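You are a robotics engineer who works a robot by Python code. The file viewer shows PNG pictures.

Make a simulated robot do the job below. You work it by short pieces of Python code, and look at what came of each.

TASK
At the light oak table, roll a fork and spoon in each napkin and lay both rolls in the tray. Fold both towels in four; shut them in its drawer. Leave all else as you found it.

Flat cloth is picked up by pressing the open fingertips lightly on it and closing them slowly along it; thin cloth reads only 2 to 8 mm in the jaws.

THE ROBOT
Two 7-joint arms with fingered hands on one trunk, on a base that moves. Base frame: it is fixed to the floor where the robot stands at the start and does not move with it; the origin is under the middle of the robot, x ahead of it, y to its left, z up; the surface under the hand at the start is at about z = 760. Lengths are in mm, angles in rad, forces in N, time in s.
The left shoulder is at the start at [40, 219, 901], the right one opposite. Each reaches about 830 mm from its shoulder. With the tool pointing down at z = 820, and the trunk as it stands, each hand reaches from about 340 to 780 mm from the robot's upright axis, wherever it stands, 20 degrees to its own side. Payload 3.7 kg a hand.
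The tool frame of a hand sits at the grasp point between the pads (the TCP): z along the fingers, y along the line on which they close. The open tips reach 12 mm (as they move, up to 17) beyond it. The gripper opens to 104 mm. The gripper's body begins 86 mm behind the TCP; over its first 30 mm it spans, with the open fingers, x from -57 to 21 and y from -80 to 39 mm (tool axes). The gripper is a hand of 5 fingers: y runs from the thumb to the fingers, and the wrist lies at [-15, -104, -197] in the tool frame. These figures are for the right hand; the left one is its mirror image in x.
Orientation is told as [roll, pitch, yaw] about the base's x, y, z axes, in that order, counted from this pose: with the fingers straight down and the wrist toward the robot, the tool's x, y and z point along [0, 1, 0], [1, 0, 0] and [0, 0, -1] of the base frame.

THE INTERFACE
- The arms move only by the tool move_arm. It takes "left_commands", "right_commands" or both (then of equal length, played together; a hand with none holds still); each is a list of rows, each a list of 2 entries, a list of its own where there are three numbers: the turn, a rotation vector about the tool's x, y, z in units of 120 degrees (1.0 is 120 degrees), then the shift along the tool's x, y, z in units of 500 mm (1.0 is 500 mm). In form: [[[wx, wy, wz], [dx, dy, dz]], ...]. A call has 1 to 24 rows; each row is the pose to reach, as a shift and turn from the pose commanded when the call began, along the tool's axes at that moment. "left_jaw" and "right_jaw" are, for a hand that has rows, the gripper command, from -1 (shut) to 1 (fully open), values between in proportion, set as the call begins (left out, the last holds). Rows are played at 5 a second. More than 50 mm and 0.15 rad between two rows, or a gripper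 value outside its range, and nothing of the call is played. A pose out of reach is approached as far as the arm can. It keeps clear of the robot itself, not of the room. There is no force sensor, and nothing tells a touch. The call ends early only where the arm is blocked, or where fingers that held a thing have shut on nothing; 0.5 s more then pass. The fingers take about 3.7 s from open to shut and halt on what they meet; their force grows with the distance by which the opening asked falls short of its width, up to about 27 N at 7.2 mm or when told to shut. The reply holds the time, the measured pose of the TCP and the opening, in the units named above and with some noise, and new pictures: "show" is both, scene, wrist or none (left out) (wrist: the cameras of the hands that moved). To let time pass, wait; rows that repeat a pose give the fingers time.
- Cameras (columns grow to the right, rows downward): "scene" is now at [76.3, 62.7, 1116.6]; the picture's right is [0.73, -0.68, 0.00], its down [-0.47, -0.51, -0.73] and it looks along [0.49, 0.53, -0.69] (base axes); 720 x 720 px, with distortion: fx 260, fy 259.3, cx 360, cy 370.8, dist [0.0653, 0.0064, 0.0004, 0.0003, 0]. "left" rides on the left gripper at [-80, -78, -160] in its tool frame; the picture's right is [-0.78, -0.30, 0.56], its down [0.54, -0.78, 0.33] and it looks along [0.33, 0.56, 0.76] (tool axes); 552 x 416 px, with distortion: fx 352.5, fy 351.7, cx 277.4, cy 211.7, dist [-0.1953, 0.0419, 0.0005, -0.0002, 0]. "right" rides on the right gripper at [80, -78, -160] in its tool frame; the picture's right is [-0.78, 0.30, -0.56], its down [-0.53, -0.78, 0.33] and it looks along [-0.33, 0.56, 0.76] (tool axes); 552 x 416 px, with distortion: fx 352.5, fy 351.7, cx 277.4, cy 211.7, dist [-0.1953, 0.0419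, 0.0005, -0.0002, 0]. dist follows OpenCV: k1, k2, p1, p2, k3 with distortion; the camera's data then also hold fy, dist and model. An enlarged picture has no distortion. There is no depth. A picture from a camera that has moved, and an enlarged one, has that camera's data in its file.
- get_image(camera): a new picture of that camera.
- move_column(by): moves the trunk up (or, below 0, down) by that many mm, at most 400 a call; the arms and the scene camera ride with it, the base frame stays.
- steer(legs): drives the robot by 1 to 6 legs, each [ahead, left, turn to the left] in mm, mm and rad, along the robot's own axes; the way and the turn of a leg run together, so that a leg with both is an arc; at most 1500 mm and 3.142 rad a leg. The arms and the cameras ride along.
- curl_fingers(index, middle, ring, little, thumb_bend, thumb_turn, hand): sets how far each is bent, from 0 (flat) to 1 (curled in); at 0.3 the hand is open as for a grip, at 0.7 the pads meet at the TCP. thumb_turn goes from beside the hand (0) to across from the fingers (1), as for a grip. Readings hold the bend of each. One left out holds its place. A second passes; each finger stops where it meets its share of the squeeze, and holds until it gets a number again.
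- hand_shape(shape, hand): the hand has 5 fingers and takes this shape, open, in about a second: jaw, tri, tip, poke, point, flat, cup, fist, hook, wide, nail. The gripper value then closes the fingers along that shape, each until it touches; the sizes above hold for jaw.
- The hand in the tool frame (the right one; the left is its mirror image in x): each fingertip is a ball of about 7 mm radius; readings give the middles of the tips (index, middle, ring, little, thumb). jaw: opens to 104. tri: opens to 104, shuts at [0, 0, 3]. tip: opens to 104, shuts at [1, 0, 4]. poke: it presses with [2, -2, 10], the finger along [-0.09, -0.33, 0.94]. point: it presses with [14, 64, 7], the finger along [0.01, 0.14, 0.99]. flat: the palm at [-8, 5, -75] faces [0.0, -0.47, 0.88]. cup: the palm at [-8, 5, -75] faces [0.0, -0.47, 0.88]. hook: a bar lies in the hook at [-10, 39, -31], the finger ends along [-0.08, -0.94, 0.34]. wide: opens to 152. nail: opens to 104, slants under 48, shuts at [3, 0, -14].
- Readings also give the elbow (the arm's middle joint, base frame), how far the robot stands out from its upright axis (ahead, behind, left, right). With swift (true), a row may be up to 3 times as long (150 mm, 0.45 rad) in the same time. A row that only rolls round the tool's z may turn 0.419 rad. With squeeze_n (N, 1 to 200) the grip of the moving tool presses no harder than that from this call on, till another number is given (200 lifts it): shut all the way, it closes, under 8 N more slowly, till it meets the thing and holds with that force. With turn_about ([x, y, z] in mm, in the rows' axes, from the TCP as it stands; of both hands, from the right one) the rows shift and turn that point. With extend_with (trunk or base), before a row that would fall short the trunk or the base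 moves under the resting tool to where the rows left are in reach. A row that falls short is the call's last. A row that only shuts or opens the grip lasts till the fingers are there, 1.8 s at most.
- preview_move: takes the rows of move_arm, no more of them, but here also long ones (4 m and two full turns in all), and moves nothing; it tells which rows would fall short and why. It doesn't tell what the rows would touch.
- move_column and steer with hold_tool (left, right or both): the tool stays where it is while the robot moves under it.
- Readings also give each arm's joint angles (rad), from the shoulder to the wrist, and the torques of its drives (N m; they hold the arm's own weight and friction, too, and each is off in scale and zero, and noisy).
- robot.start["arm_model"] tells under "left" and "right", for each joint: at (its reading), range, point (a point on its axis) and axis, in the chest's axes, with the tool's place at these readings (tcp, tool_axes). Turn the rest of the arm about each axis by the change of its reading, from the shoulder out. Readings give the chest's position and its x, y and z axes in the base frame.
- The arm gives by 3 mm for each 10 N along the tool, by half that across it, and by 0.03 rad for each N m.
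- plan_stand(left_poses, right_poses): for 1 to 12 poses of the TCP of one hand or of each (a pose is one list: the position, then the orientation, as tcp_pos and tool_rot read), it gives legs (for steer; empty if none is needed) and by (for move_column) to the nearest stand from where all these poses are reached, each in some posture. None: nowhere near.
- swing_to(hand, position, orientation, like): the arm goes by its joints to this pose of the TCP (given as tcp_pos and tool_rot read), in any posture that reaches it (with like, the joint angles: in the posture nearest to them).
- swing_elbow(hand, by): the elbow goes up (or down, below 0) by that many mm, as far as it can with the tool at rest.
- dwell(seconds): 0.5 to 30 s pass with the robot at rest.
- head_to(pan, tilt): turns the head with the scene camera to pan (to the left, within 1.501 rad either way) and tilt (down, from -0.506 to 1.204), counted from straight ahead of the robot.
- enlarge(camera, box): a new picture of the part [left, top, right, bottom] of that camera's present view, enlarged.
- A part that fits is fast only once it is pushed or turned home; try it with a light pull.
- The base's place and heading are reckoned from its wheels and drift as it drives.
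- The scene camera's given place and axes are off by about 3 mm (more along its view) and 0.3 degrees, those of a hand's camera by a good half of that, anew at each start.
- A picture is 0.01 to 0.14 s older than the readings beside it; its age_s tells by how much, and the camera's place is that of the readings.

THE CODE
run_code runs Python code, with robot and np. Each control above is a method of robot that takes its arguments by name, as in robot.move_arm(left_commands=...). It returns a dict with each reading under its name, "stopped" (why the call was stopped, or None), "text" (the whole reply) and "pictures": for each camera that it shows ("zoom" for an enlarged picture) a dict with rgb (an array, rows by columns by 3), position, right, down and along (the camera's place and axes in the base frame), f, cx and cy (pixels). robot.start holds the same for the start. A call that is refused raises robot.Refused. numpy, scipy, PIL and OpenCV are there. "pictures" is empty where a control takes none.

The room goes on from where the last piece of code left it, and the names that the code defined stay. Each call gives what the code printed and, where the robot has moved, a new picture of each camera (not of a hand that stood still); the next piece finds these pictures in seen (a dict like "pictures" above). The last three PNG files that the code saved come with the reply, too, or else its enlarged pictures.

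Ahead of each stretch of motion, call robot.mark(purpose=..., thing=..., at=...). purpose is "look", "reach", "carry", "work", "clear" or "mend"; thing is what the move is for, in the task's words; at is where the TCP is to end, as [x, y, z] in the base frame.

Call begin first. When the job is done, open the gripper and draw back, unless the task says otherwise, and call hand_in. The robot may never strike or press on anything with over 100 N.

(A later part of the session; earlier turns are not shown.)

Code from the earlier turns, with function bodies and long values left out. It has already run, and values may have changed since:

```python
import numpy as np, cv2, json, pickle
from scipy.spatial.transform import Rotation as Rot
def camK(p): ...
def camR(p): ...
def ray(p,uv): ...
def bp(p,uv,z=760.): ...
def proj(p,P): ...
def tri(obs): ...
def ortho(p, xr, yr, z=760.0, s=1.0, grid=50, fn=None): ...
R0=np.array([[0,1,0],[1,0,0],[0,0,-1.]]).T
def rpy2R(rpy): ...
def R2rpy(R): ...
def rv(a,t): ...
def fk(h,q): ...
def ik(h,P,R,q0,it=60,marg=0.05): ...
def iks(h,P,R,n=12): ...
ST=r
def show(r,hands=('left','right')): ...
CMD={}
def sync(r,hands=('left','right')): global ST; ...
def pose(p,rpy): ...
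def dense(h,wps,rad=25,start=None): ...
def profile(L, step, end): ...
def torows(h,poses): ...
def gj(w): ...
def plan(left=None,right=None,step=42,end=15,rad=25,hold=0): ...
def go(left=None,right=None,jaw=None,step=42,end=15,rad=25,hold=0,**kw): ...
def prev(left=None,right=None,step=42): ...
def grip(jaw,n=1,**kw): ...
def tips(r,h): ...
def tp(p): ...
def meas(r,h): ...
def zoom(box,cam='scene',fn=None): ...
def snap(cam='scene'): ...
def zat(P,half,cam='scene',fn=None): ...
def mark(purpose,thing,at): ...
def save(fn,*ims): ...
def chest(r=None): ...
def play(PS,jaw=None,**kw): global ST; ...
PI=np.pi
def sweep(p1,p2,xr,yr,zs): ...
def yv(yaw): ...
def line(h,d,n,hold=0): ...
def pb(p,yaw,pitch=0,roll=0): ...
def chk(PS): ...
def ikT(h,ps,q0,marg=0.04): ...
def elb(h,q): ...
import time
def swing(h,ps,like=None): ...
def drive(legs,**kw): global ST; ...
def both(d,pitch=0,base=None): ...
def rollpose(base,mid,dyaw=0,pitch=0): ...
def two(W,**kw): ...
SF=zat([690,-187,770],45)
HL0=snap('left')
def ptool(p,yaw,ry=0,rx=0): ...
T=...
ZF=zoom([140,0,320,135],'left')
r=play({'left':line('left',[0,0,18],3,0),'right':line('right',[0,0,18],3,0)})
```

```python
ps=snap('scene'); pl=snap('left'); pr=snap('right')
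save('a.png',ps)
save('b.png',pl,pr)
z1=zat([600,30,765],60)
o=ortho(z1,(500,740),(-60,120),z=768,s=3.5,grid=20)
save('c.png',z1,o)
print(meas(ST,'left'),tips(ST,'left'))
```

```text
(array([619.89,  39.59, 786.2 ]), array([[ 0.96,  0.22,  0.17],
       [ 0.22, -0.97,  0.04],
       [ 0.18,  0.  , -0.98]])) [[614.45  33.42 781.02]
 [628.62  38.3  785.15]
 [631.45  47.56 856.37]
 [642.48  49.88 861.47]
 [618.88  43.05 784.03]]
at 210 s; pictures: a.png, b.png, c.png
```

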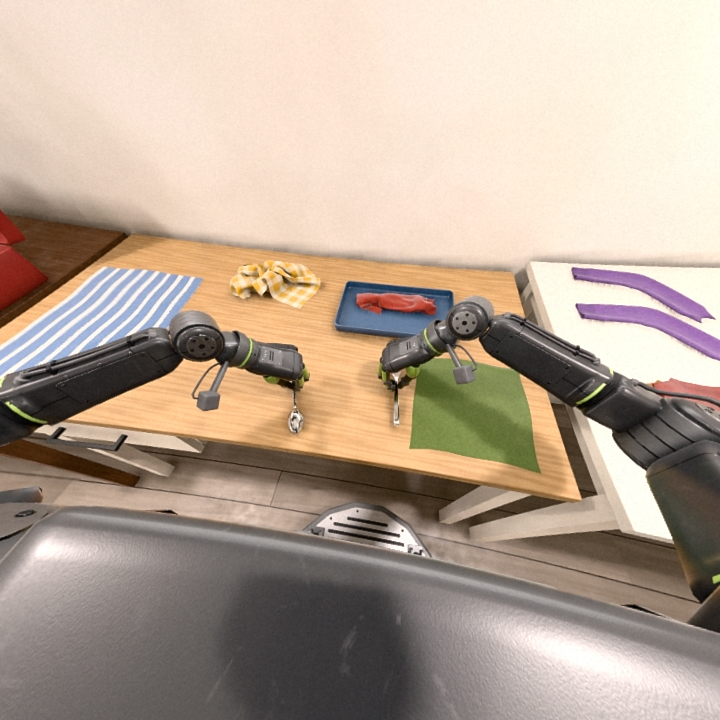

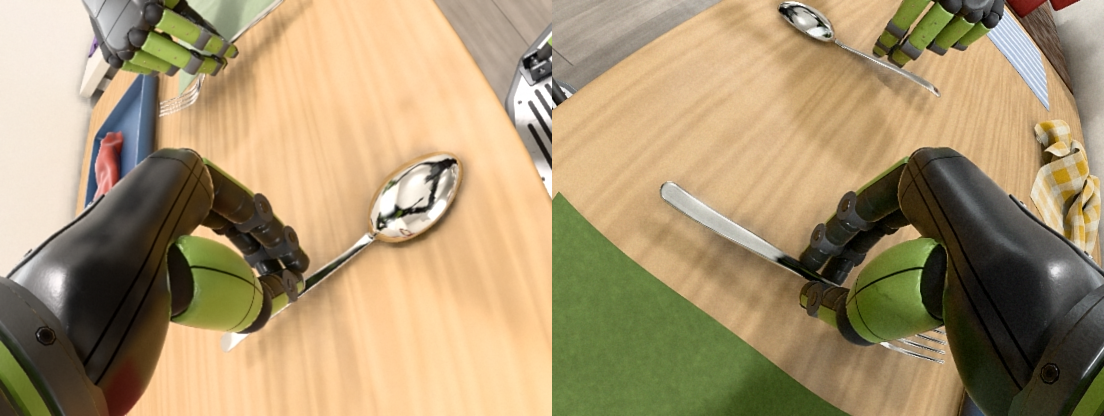

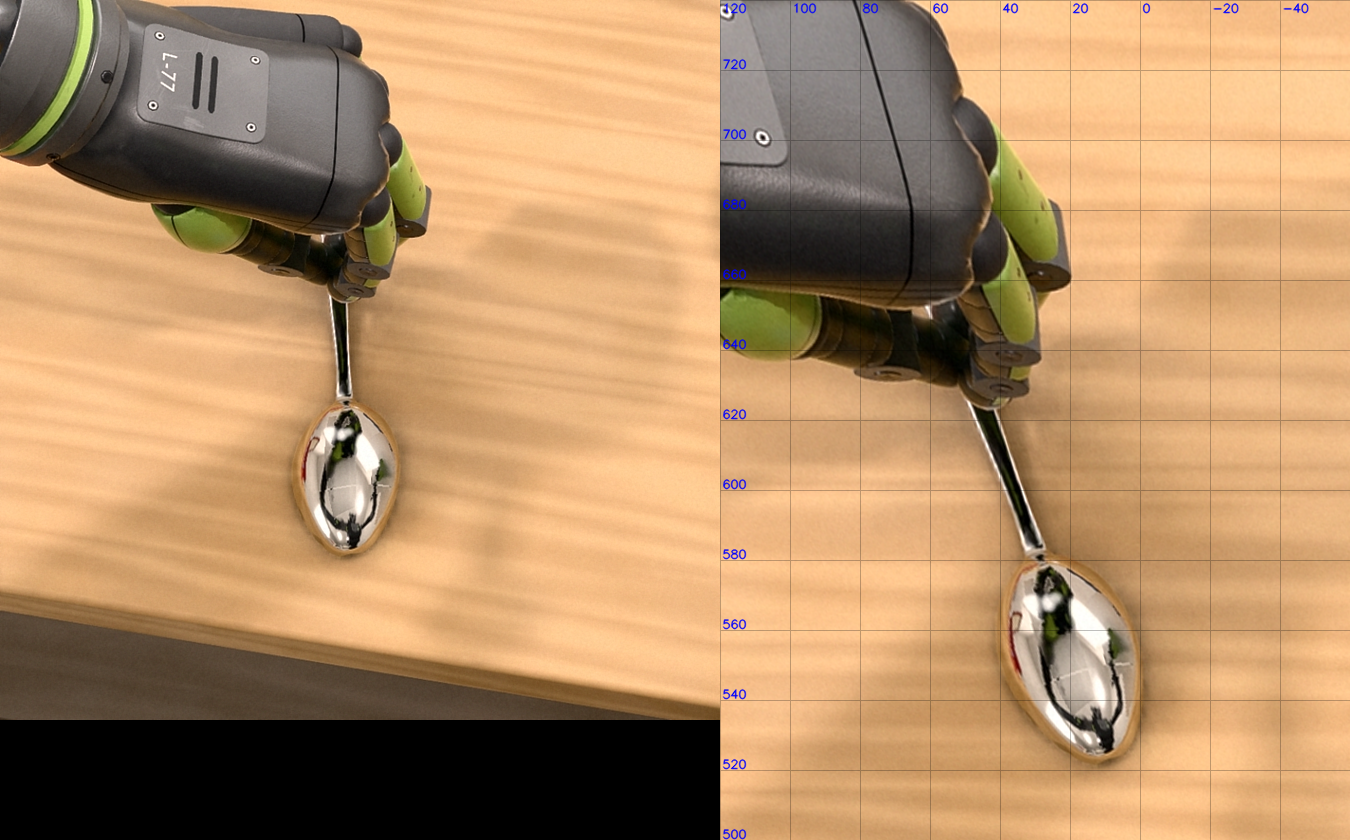

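```python
zr=zoom([210,0,410,150],'right')
zl=zoom([200,130,480,370],'left')
save('a.png',zr); save('b.png',zl)
print(zr['rgb'].shape, zl['rgb'].shape, zr['position'], zl['position'], z1['position'])
```

```text
(417, 552, 3) (417, 552, 3) [ 594.48 -274.74  950.2 ] [497.21  91.31 930.2 ] [ 333.75 -159.23 1301.6 ]
at 210 s; pictures: a.png, b.png
```

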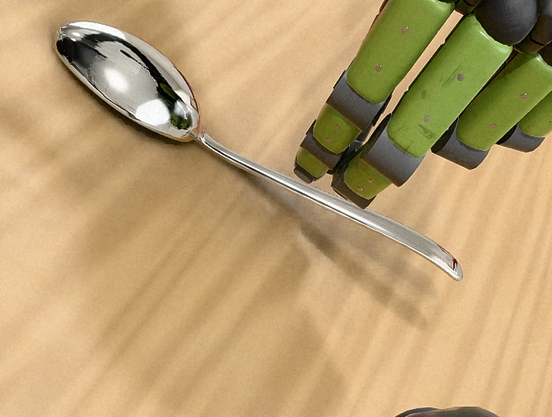

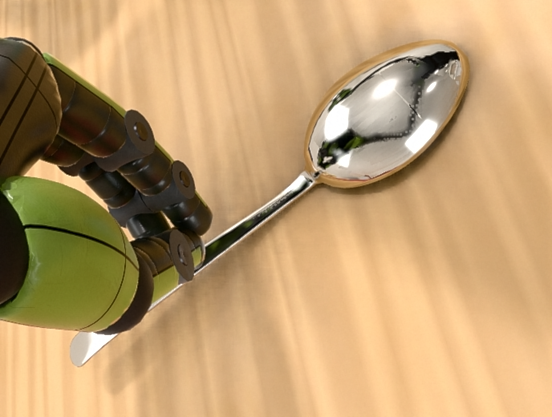

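```python
for nm,a,b in (('tail',(460,278),(77,365)),('root',(200,138),(316,177)),('tip',(57,35),(464,48))):
    print(nm,tri([(zr,a),(zl,b)]))
print('root s-l',tri([(z1,(347,401)),(zl,(316,177))]),'s-r',tri([(z1,(347,401)),(zr,(200,138))]))
print('tip s-l',tri([(z1,(347,557)),(zl,(464,48))]),'s-r',tri([(z1,(347,557)),(zr,(57,35))]))
# vertical plane of the spoon from scene cam (spoon nearly radial)
print(bp(z1,[(347,557),(347,401),(340,300)],765),bp(z1,[(347,557),(347,401),(340,300)],775))
print(bp(zl,[(464,48),(316,177),(210,252),(150,310),(77,365)],756.5))
print(bp(zl,[(464,48),(316,177),(210,252),(150,310),(77,365)],770))
# index tip in right cam
print(proj(zr,tips(ST,'left')),proj(zl,tips(ST,'left')))
```

```text
tail (array([694.9 ,  70.96, 778.8 ]), [5.099418140236986, 5.099418140237092])
root (array([576.4 ,  29.54, 763.78]), [4.08038719583577, 4.0803871958357405])
tip (array([519.27,  10.52, 764.69]), [3.0633856719997192, 3.0633856719995274])
root s-l (array([577.08,  28.7 , 765.21]), [5.154104168953276, 5.154104168953193]) s-r (array([580.97,  28.25, 767.09]), [0.8879020572807039, 0.8879020572806846])
tip s-l (array([518.72,  10.38, 768.27]), [2.9457847742118095, 2.9457847742117633]) s-r (array([522.59,  10.65, 765.22]), [0.21065038586926604, 0.21065038586934082])
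[[522.86  10.84 765.  ]
 [582.86  29.43 765.  ]
 [625.56  45.55 765.  ]] [[519.34   7.67 775.  ]
 [578.22  25.92 775.  ]
 [620.12  41.73 775.  ]]
[[517.25   5.74 756.5 ]
 [575.35  26.33 756.5 ]
 [627.02  38.64 756.5 ]
 [663.68  53.33 756.5 ]
 [714.8   67.52 756.5 ]]
[[515.69  12.39 770.  ]
 [569.27  31.38 770.  ]
 [616.93  42.74 770.  ]
 [650.74  56.28 770.  ]
 [697.89  69.37 770.  ]]
[[293.08 173.35]
 [330.13 188.16]
 [494.64  33.96]
 [530.56  45.65]
 [314.15 165.86]] [[191.26 221.77]
 [156.94 245.27]
 [-29.28 255.97]
 [-67.54 273.85]
 [180.76 250.87]]
at 210 s; pictures: none, as the robot has not moved
```

```python
def onplane(p,uvs,P0,ang):
    n=np.array([-np.sin(ang),np.cos(ang),0]);o=np.array(p['position']);v=ray(p,uvs)
    t=((np.array(P0)-o)@n)/(v@n);return o+v*t[:,None]
hp=[(200,138),(215,150),(240,163),(270,175),(300,188),(330,202),(360,216),(390,230),(420,245),(445,261),(459,277)]
for ang in (0.29,0.31,0.33):
    print(ang);print(onplane(zr,hp,[581,28.3,767],ang))
lp=[(316,177),(290,194),(260,216),(230,238),(205,256),(160,301),(120,329),(95,344),(77,362)]
print(onplane(zl,lp,[574,29,760],0.31))
for uv in lp: print(uv,[bp(zl,uv,z)[:2] for z in (762,768,774)])
```

```text
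0.29
[[580.25  28.08 766.57]
 [587.16  30.14 766.36]
 [597.28  33.16 768.34]
 [608.73  36.58 771.96]
 [620.62  40.12 775.29]
 [633.    43.82 778.36]
 [645.62  47.58 781.48]
 [658.48  51.42 784.66]
 [671.93  55.44 787.58]
 [684.65  59.23 788.92]
 [694.59  62.2  787.32]]
0.31
[[580.25  28.06 766.58]
 [587.16  30.27 766.28]
 [597.28  33.52 768.13]
 [608.76  37.19 771.6 ]
 [620.69  41.02 774.8 ]
 [633.14  45.   777.72]
 [645.85  49.07 780.7 ]
 [658.83  53.23 783.74]
 [672.44  57.59 786.52]
 [685.32  61.72 787.71]
 [695.41  64.95 785.99]]
0.33
[[580.26  28.04 766.59]
 [587.16  30.41 766.2 ]
 [597.28  33.88 767.92]
 [608.79  37.82 771.24]
 [620.77  41.92 774.29]
 [633.29  46.21 777.07]
 [646.09  50.6  779.9 ]
 [659.2   55.08 782.8 ]
 [672.96  59.8  785.44]
 [686.01  64.27 786.48]
 [696.25  67.78 784.62]]
[[572.66  28.57 762.48]
 [582.37  31.68 765.04]
 [594.95  35.71 766.7 ]
 [608.13  39.93 768.43]
 [619.41  43.55 770.14]
 [649.12  53.06 765.35]
 [670.06  59.77 768.84]
 [681.71  63.5  772.82]
 [696.69  68.3  770.85]]
(316, 177) [array([572.87,  28.39]), array([570.17,  30.64]), array([567.47,  32.88])]
(290, 194) [array([583.94,  30.58]), array([580.85,  32.75]), array([577.75,  34.92])]
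(260, 216) [array([597.76,  34.12]), array([594.17,  36.16]), array([590.59,  38.2 ])]
(230, 238) [array([612.54,  37.89]), array([608.42,  39.8 ]), array([604.31,  41.7 ])]
(205, 256) [array([625.63,  41.12]), array([621.05,  42.91]), array([616.46,  44.7 ])]
(160, 301) [array([652.21,  52.29]), array([646.68,  53.68]), array([641.15,  55.07])]
(120, 329) [array([677.39,  58.43]), array([670.96,  59.6 ]), array([664.53,  60.78])]
(95, 344) [array([694.39,  61.59]), array([687.36,  62.65]), array([680.33,  63.71])]
(77, 362) [array([707.77,  67.02]), array([700.26,  67.89]), array([692.75,  68.76])]
at 210 s; pictures: none, as the robot has not moved
```

```python
mark('reach','spoon',[590,34,765])
r=robot.hand_shape(shape='nail',hand='left'); ST=r
print(r['left_gripper_width'],np.array(r['left_fingertips']))
T=pose([589,33.5,783],[0,0,0.305-PI/2])
PS=plan(left=[T],step=8,end=5)
print(len(PS['left']))
r=play(PS,jaw={'left':18},squeeze_n=200)
print(np.array(r['left_fingertips']))
```

```text
94.9 [[ -2.7  55.1   4.2]
 [  8.6  -4.3 -46.6]
 [ 24.5  -8.  -57.4]
 [ 36.1  -9.5 -64.1]
 [ -0.1 -57.1   2.1]]
9
left at [589.06  33.63 782.8 ] err [ 0.06  0.13 -0.2 ] rpy [ 0.    0.   -1.27] rerr [ 1. -4. -1.] w 17.9 q [ 0.52  1.18 -0.79  2.14  1.48 -0.99 -0.56] elb [354.36 336.04 991.1 ]
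[[ -3.2  16.6 -14.7]
 [  8.2  -4.2 -46.7]
 [ 25.   -6.9 -56.2]
 [ 35.6  -7.  -62.4]
 [ -3.7 -15.5 -14.8]]
at 213 s; pictures: scene, left
```

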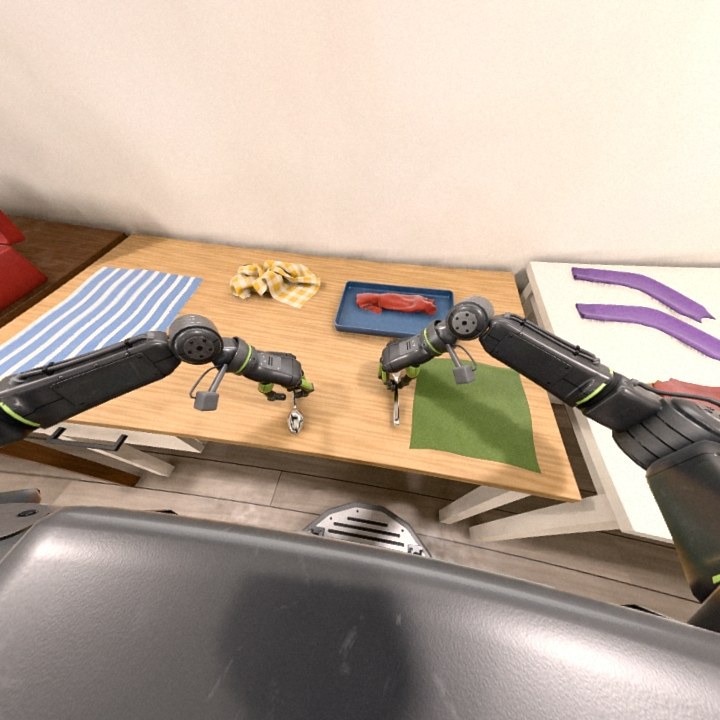

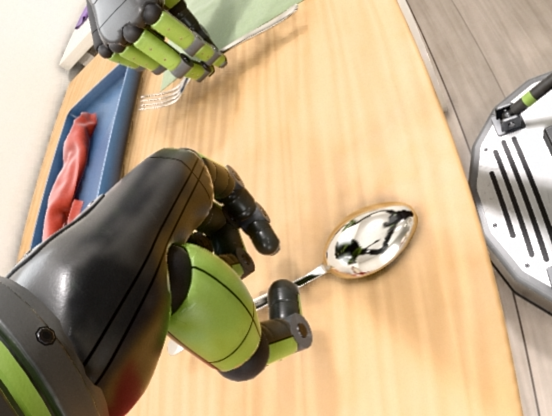

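```python
mark('reach','spoon',[591,34.5,749])
R=CMD['left'][1]
PS={'left':[(np.array([591,34.5,z]),R) for z in (772,761,754,750,748.5)]}
r=play(PS)
print(tips(r,'left'))
zl=zoom([200,150,440,330],'left'); zr=zoom([210,0,410,150],'right')
save('a.png',zl,zr)
```

```text
left at [591.39  34.41 749.6 ] err [ 0.39 -0.09  1.1 ] rpy [ 0.    0.   -1.27] rerr [ 1. -2. -1.] w 18.2 q [ 0.47  1.14 -0.82  2.08  1.44 -0.94 -0.61] elb [353.62 330.79 978.  ]
[[593.27  17.61 764.29]
 [597.87  40.85 796.32]
 [613.07  48.44 805.85]
 [623.14  51.7  812.07]
 [584.58  49.36 764.3 ]]
at 215 s; pictures: scene, left, a.png
```

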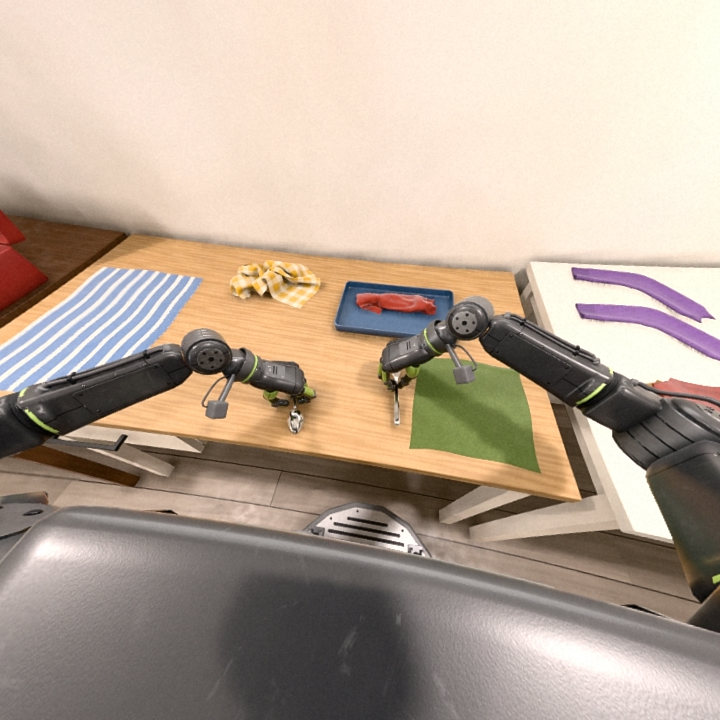

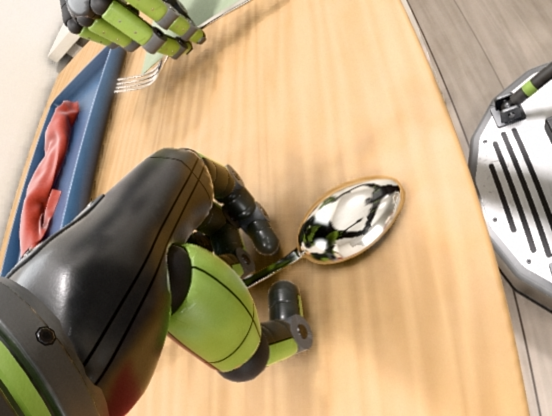

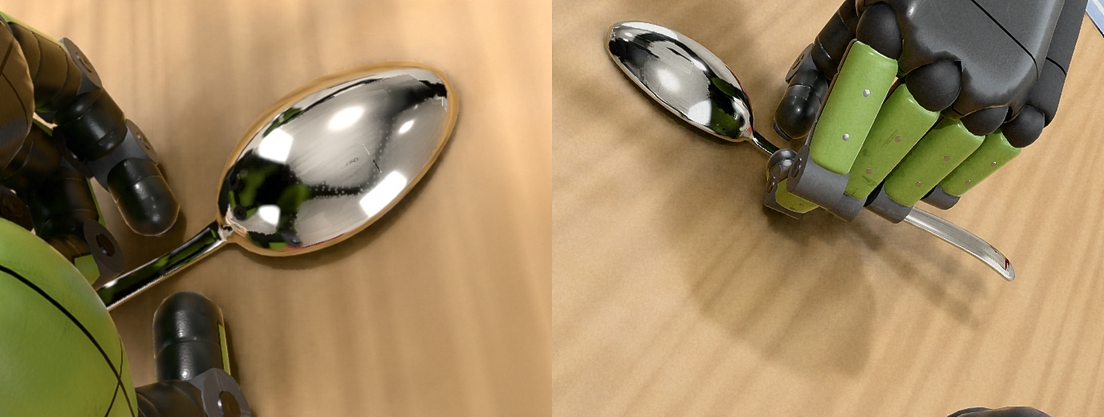

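```python
r=grip({'left':0},squeeze_n=6)
print(tips(r,'left'),r['text'][:200])
zl=zoom([200,150,440,330],'left'); zr=zoom([210,0,410,150],'right')
save('a.png',zl,zr)
```

```text
left at [591.16  34.24 749.7 ] err [ 0.16 -0.26  1.2 ] rpy [ 0.   -0.   -1.27] rerr [-2. -1. -2.] w 1.7 q [ 0.47  1.14 -0.82  2.08  1.44 -0.94 -0.61] elb [353.62 330.79 978.  ]
[[588.8   28.4  764.41]
 [597.68  39.53 803.39]
 [611.25  48.4  812.09]
 [622.86  53.5  816.68]
 [585.89  43.73 765.18]] clock: 216.6
left_tcp_pos: [580.6, 116.4, 749.7]
left_tool_rot: [0.0, -0.002, -1.128]
left_gripper_width: 1.7
left_shape: nail
left_bend: [0.76, 0.98, 1.0, 1.0, 0.5, 1.0]
left_fingertips: [[-4.0, 4.9,
at 217 s; pictures: scene, left, a.png
```

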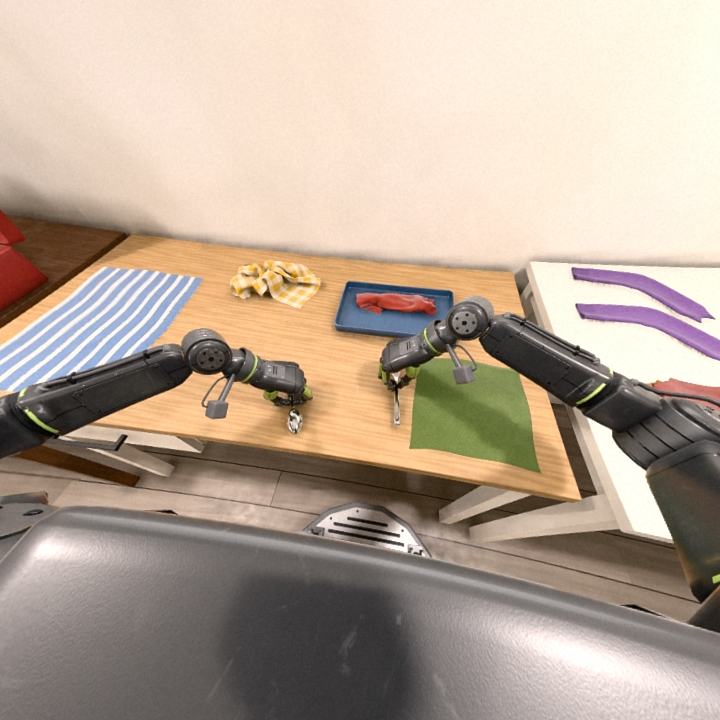

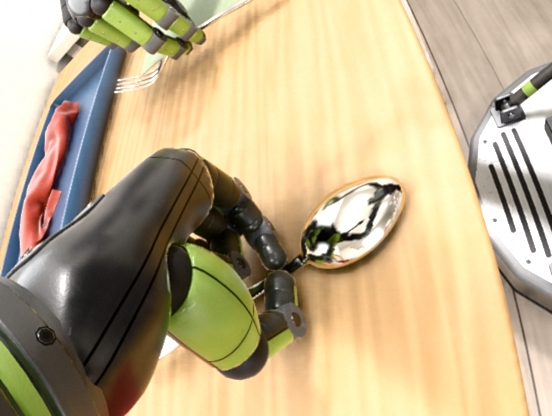

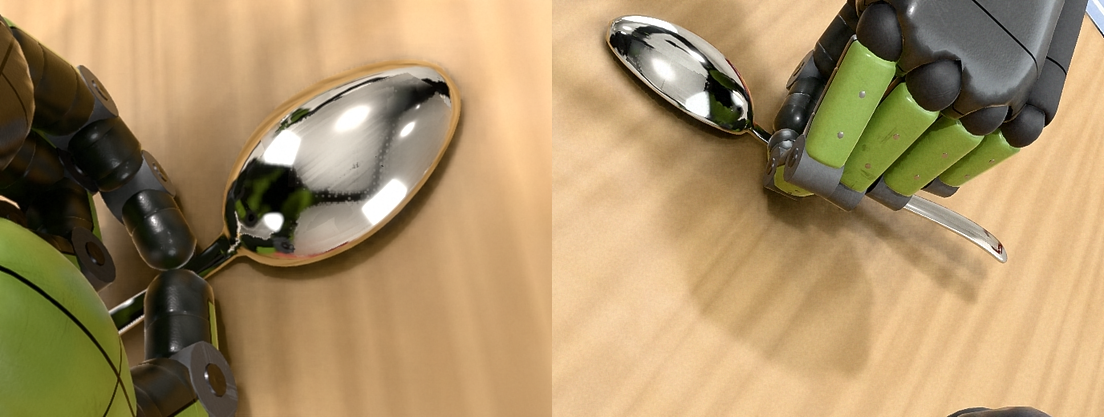

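```python
mark('carry','spoon',[591,34.5,765])
r=play({'left':line('left',[0,0,16],2)})
zl=zoom([200,150,440,330],'left'); zr=zoom([210,0,410,150],'right')
save('a.png',zl,zr)
```

```text
left at [590.51  34.64 763.8 ] err [-0.49  0.14 -0.7 ] rpy [-0.    0.   -1.27] rerr [ 2.  1. -1.] w 1.1 q [ 0.49  1.16 -0.81  2.11  1.46 -0.97 -0.59] elb [353.81 332.88 982.9 ]
at 217 s; pictures: scene, left, a.png
```

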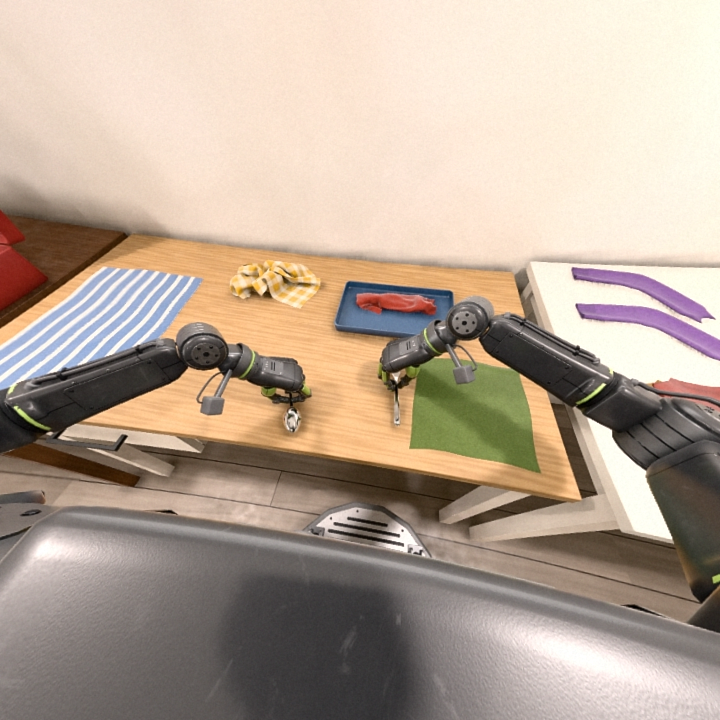

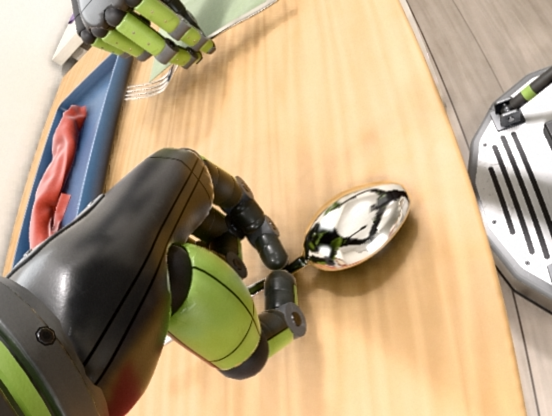

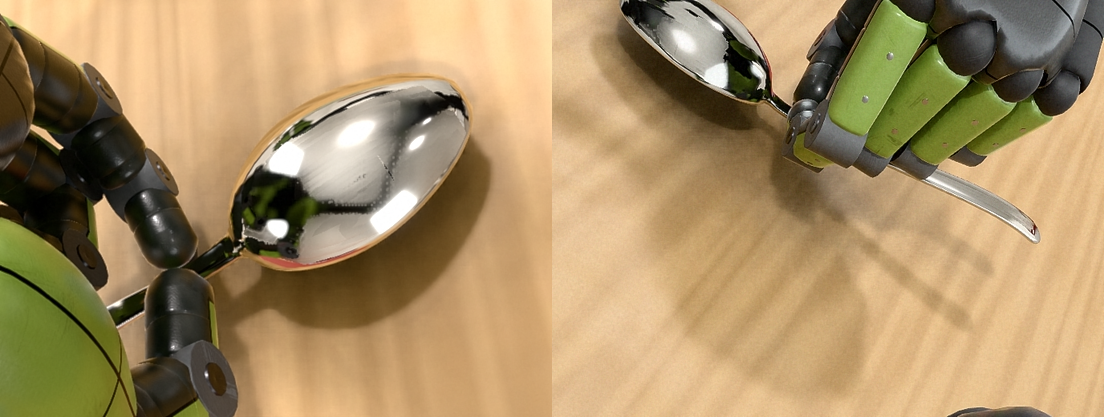

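```python
mark('carry','fork and spoon',[682,-170,815])
PS=plan(left=[pose([595,36,780],[0,0,-1.22]),pose([640,70,815],[0,0,-0.55])],right=[pose([665,-187,800],[0,0,1.62]),pose([682,-170,815],[0,0,0.0])],step=30,end=10)
print(len(PS['left']))
if chk(PS):
    r=play(PS)
    if not r['stopped']:
        mark('carry','fork and spoon',[610,-356,815])
        r=drive([[-72,-186,0]]); sync(ST)
        r=robot.head_to(pan=0.0,tilt=0.95); sync(r)
        z1=zat([650,-330,765],135)
        save('a.png',z1,ortho(z1,(480,840),(-540,-60),z=766,s=1.8))
```

```text
19
left at [639.87  70.3  815.  ] err [-0.13  0.3   0.  ] rpy [-0.   -0.   -0.55] rerr [-3. -1. -0.] w 1.1 q [ 0.5   1.22 -0.68  2.23  1.03 -1.02  0.34] elb [ 347.07  340.9  1001.1 ]
right at [ 682.41 -169.59  814.9 ] err [ 0.41  0.41 -0.1 ] rpy [-0.01  0.   -0.  ] rerr [-7.  3. -2.] w 0.0 q [ 0.91  0.28 -1.18  1.97  0.36 -1.81  1.26] elb [ 532.33 -457.76  915.9 ]
None base [ 168.29 -355.16    0.  ] hd 0.0069999999999999785 chest [ 171.37 -356.2  1100.1 ] {'left': array([ 2.79, -4.7 ,  0.1 ]), 'right': array([ 1.63, -4.96,  0.1 ])} 1.1 0.0
at 225 s; pictures: scene, right, left, a.png
```

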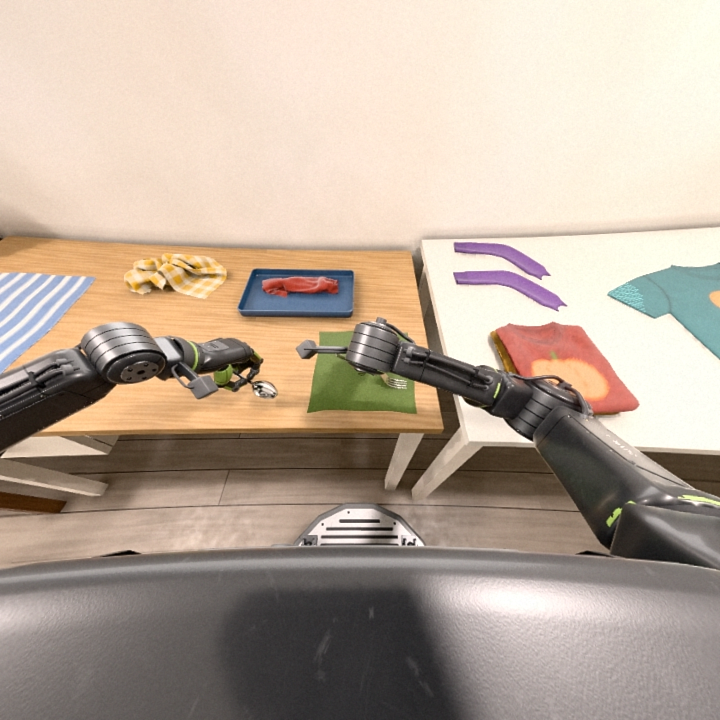

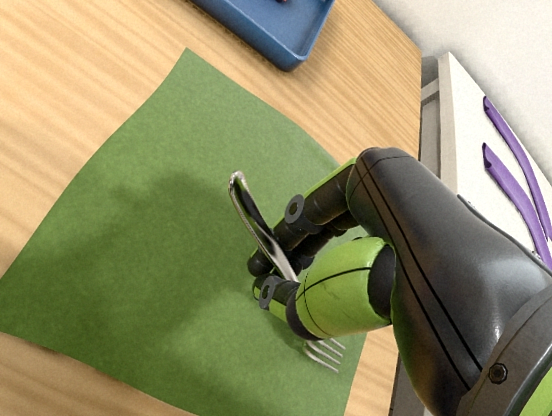

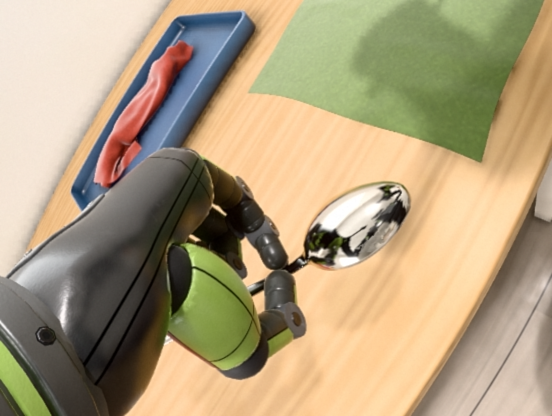

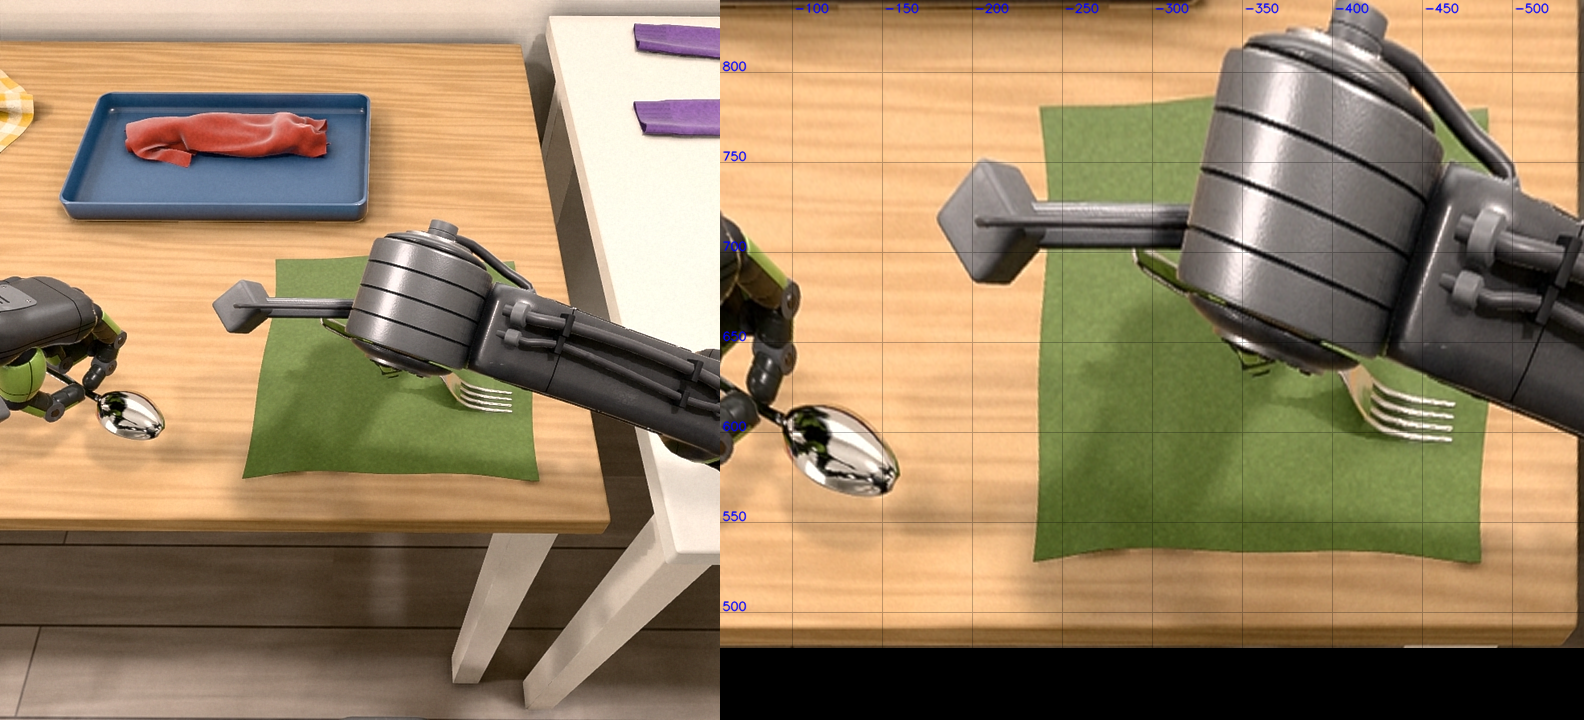

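```python
zr=zoom([200,150,400,390],'right'); 
z2=zat([610,-360,815],60)
save('a.png',zr,z2)
pr=snap('right')
print(tri([(z1,(321,318)),(pr,(236,173))]))
print(tri([(z1,(511,410)),(pr,(338,371))]),tri([(z1,(511,393)),(pr,(345,347))]))
print(meas(ST,'right')[0],tips(ST,'right'))
```

```text
(array([ 620.12, -301.89,  864.71]), [0.594748988161764, 0.5947489881617908])
(array([ 597.31, -465.89,  763.44]), [1.0392070719022661, 1.0392070719022553]) (array([ 617.67, -468.46,  761.53]), [0.22908305170248605, 0.22908305170243845])
[ 611.7  -356.04  815.1 ] [[ 615.22 -347.75  812.29]
 [ 614.58 -365.75  812.52]
 [ 606.59 -380.61  877.54]
 [ 605.26 -392.99  882.97]
 [ 605.5  -357.13  813.8 ]]
at 225 s; pictures: a.png
```

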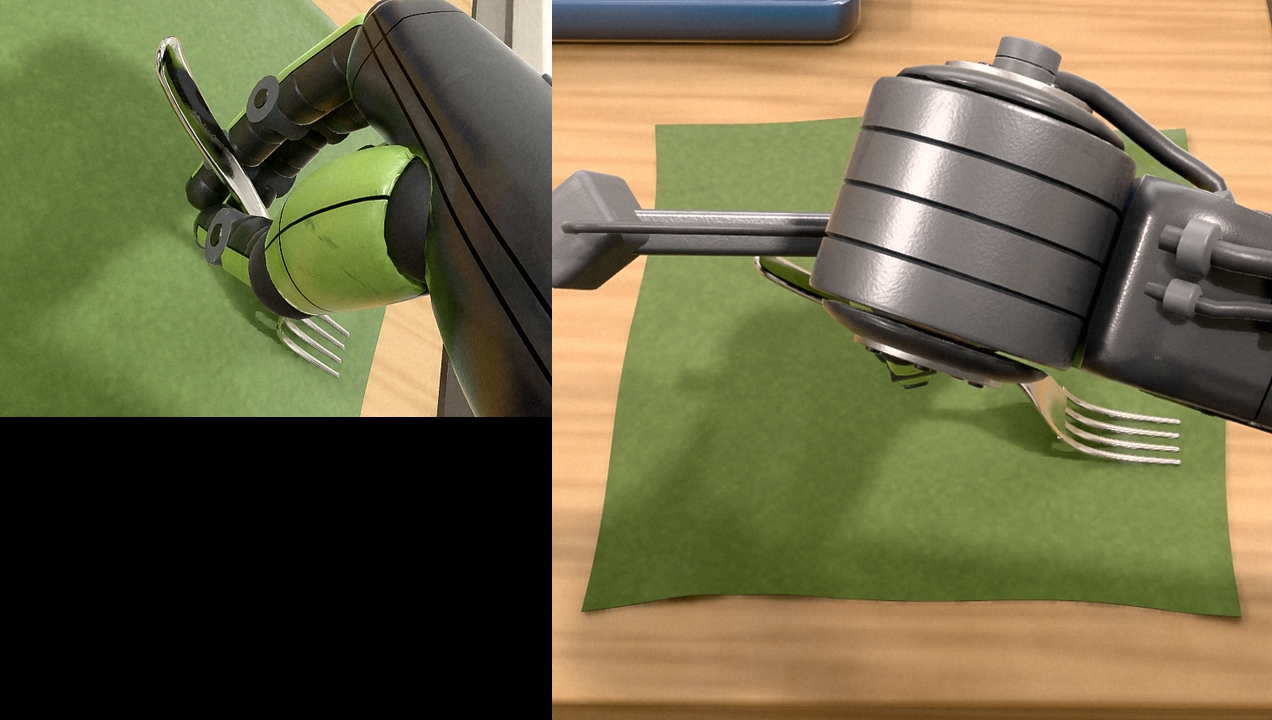

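```python
mark('carry','fork',[611,-341,777])
R=pose([0,0,0],[0,0,0])[1]
r=go(right=[pose([611,-347,797],[0,0,0]),pose([611,-341,777],[0,0,0])],step=14,end=6)
z2=zat([610,-360,780],60);zr=zoom([100,130,400,400],'right')
save('a.png',zr,z2)
```

```text
right at [ 610.77 -341.17  776.9 ] err [-0.23 -0.17 -0.1 ] rpy [-0. -0. -0.] rerr [-2. -1. -2.] w 0.0 q [ 0.85  0.25 -1.23  1.9   0.28 -1.73  1.28] elb [ 450.73 -636.22  900.1 ]
at 226 s; pictures: scene, right, a.png
```

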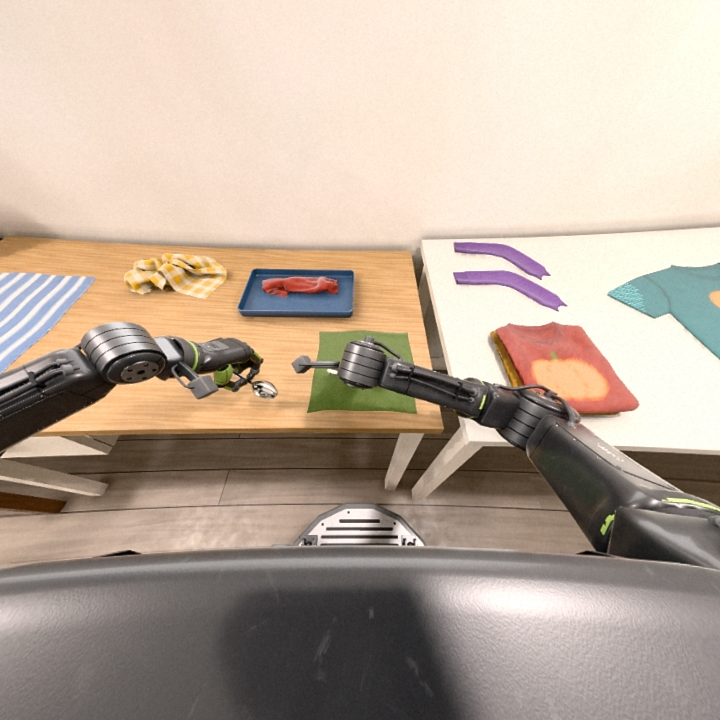

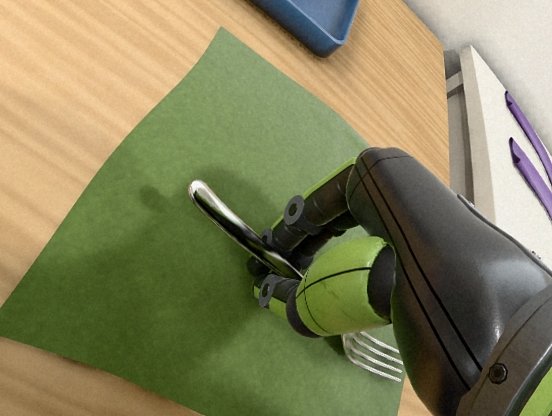

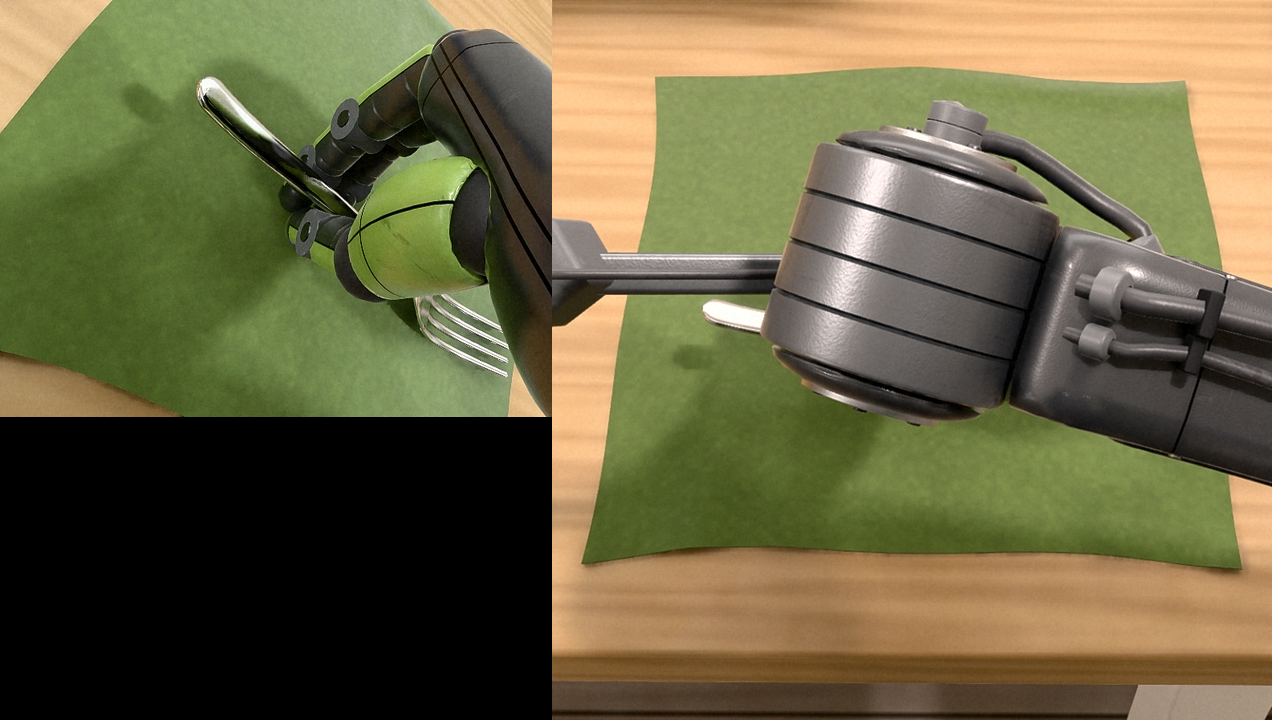

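```python
print(tri([(z2,(153,310)),(zr,(202,79))]), bp(zr,[(507,376),(505,345)],775))
mark('clear','fork',[611,-341,782])
r=play({'right':line('right',[0,0,5],2,hold=2)},jaw={'right':32},squeeze_n=200)
mark('clear','fork',[560,-520,850])
PS=plan(right=[pose([611,-345,820],[0,0,0]),pose([570,-530,850],[0,0,0.45])],step=42,end=12)
if chk(PS): r=play(PS,jaw={'right':46})
z2=zat([650,-360,770],65)
save('a.png',z2,ortho(z2,(500,800),(-510,-210),z=770,s=2.4,grid=20))
```

```text
(array([ 620.68, -276.82,  800.38]), [0.3853771034387383, 0.38537710343870374]) [[ 592.4  -464.76  775.  ]
 [ 605.06 -461.66  775.  ]]
right at [ 611.04 -340.7   782.1 ] err [0.04 0.3  0.1 ] rpy [-0. -0. -0.] rerr [-0. -1. -2.] w 31.4 q [ 0.86  0.25 -1.23  1.91  0.28 -1.74  1.28] elb [ 451.72 -634.24  901.  ]
right at [ 569.95 -530.52  849.5 ] err [-0.05 -0.52 -0.5 ] rpy [-0.   -0.    0.45] rerr [-0. -2. -4.] w 44.5 q [ 0.79  1.04 -0.9   2.34  0.87 -1.29  0.71] elb [ 344.81 -842.46  988.3 ]
at 230 s; pictures: scene, right, a.png
```

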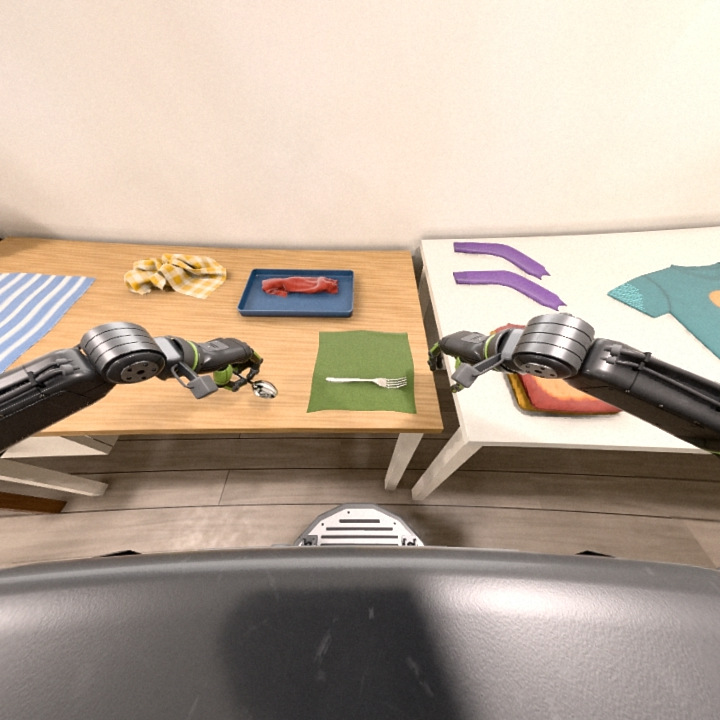

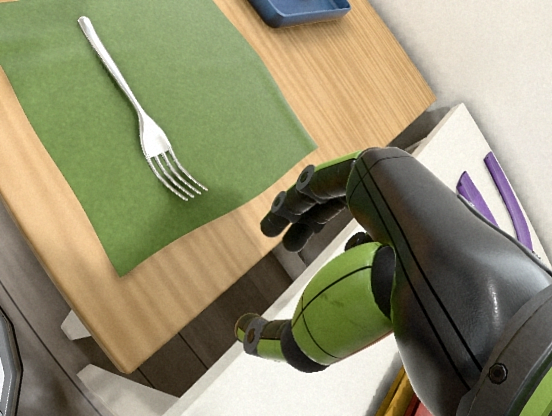

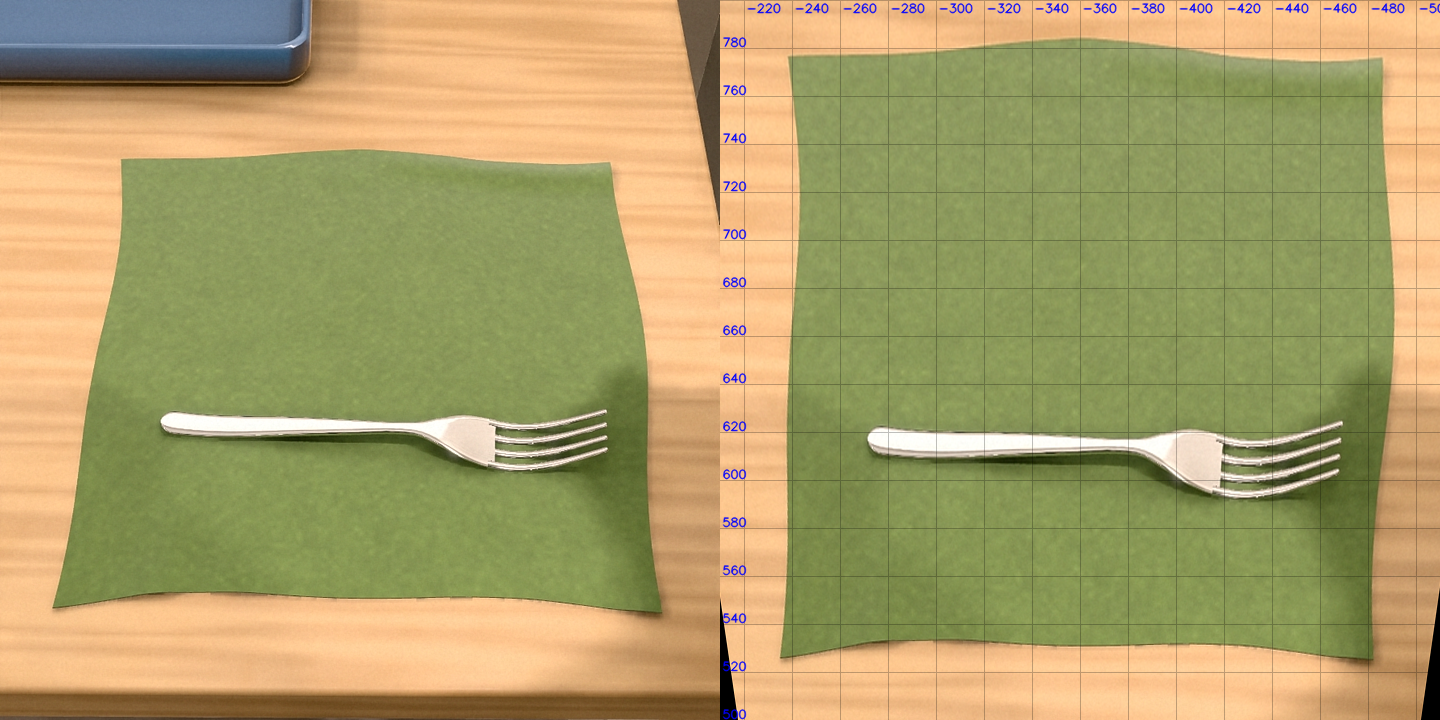

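```python
z3=zat([560,-130,825],45); zl=zoom([140,150,440,376],'left')
save('a.png',z3,zl); print(meas(ST,'left'),tips(ST,'left'))
```

```text
(array([ 569.81, -116.55,  815.5 ]), array([[ 0.52,  0.85,  0.  ],
       [ 0.85, -0.52, -0.  ],
       [ 0.  ,  0.  , -1.  ]])) [[ 573.52 -123.07  828.91]
 [ 571.91 -108.92  873.6 ]
 [ 579.49  -92.57  881.49]
 [ 583.62  -81.84  886.19]
 [ 559.56 -113.88  829.88]]
at 230 s; pictures: a.png
```

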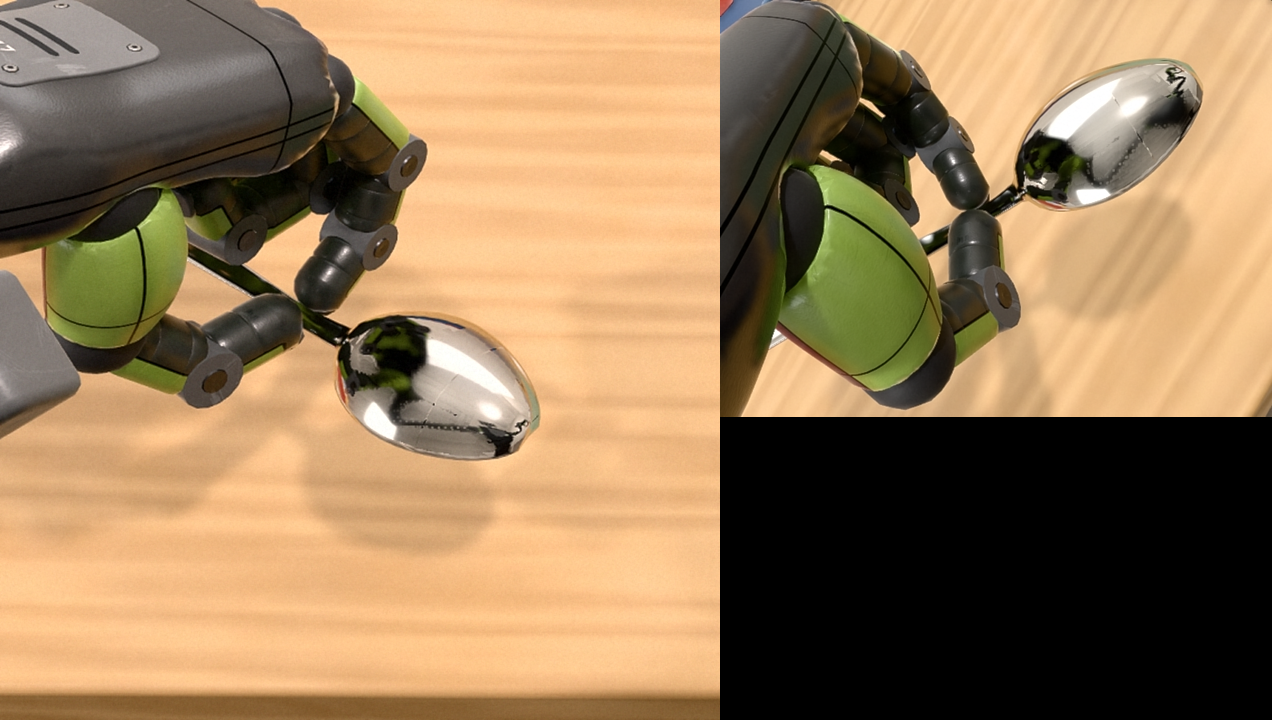

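```python
a=tri([(z3,(344,339)),(zl,(300,193))]);b=tri([(z3,(527,443)),(zl,(474,67))])
print(a,b); d=b[0]-a[0]; print(np.arctan2(d[1],d[0]),d)
print(bp(z3,[(344,339),(527,443),(192,253)],830))
pl=snap('left'); print(tri([(z2,(162,423)),(snap('right'),(82,18))]),tri([(z2,(607,450)),(snap('right'),(186,200))]),tri([(z2,(410,428)),(snap('right'),(134,103))]))
```

```text
(array([ 553.41, -132.67,  839.64]), [4.743098014873852, 4.743098014874039]) (array([ 527.98, -183.76,  834.85]), [2.4586710488591783, 2.458671048859293])
-2.032598947644997 [-25.43 -51.1   -4.78]
[[ 565.21 -126.78  830.  ]
 [ 533.55 -181.96  830.  ]
 [ 593.07  -78.03  830.  ]]
(array([ 616.02, -272.03,  768.11]), [1.1430488371580743, 1.1430488371581153]) (array([ 589.08, -463.24,  790.86]), [0.6621191235939786, 0.662119123594005]) (array([ 599.02, -380.83,  791.11]), [1.0141921906081355, 1.0141921906080857])
at 230 s; pictures: none, as the robot has not moved
```

```python
mark('carry','spoon',[604,-381,766])
PS=plan(left=[pose([600,-330,800],[0,0,-0.15]),pose([604,-381,790],[0,0,-0.107]),pose([604,-381,766],[0,0,-0.107])],step=36,end=6,rad=15)
print(len(PS['left']))
if chk(PS): r=play(PS)
zr=zoom([40,0,280,240],'right'); zl=zoom([140,150,440,376],'left')
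save('a.png',zr,zl)
```

```text
12
left at [ 603.67 -381.47  765.8 ] err [-0.33 -0.47 -0.2 ] rpy [ 0.    0.   -0.11] rerr [ 4.  2. -3.] w 1.1 q [ 0.7   0.2  -1.11  1.9   0.17 -1.68  1.05] elb [417.25 -91.22 865.  ]
at 234 s; pictures: scene, left, a.png
```

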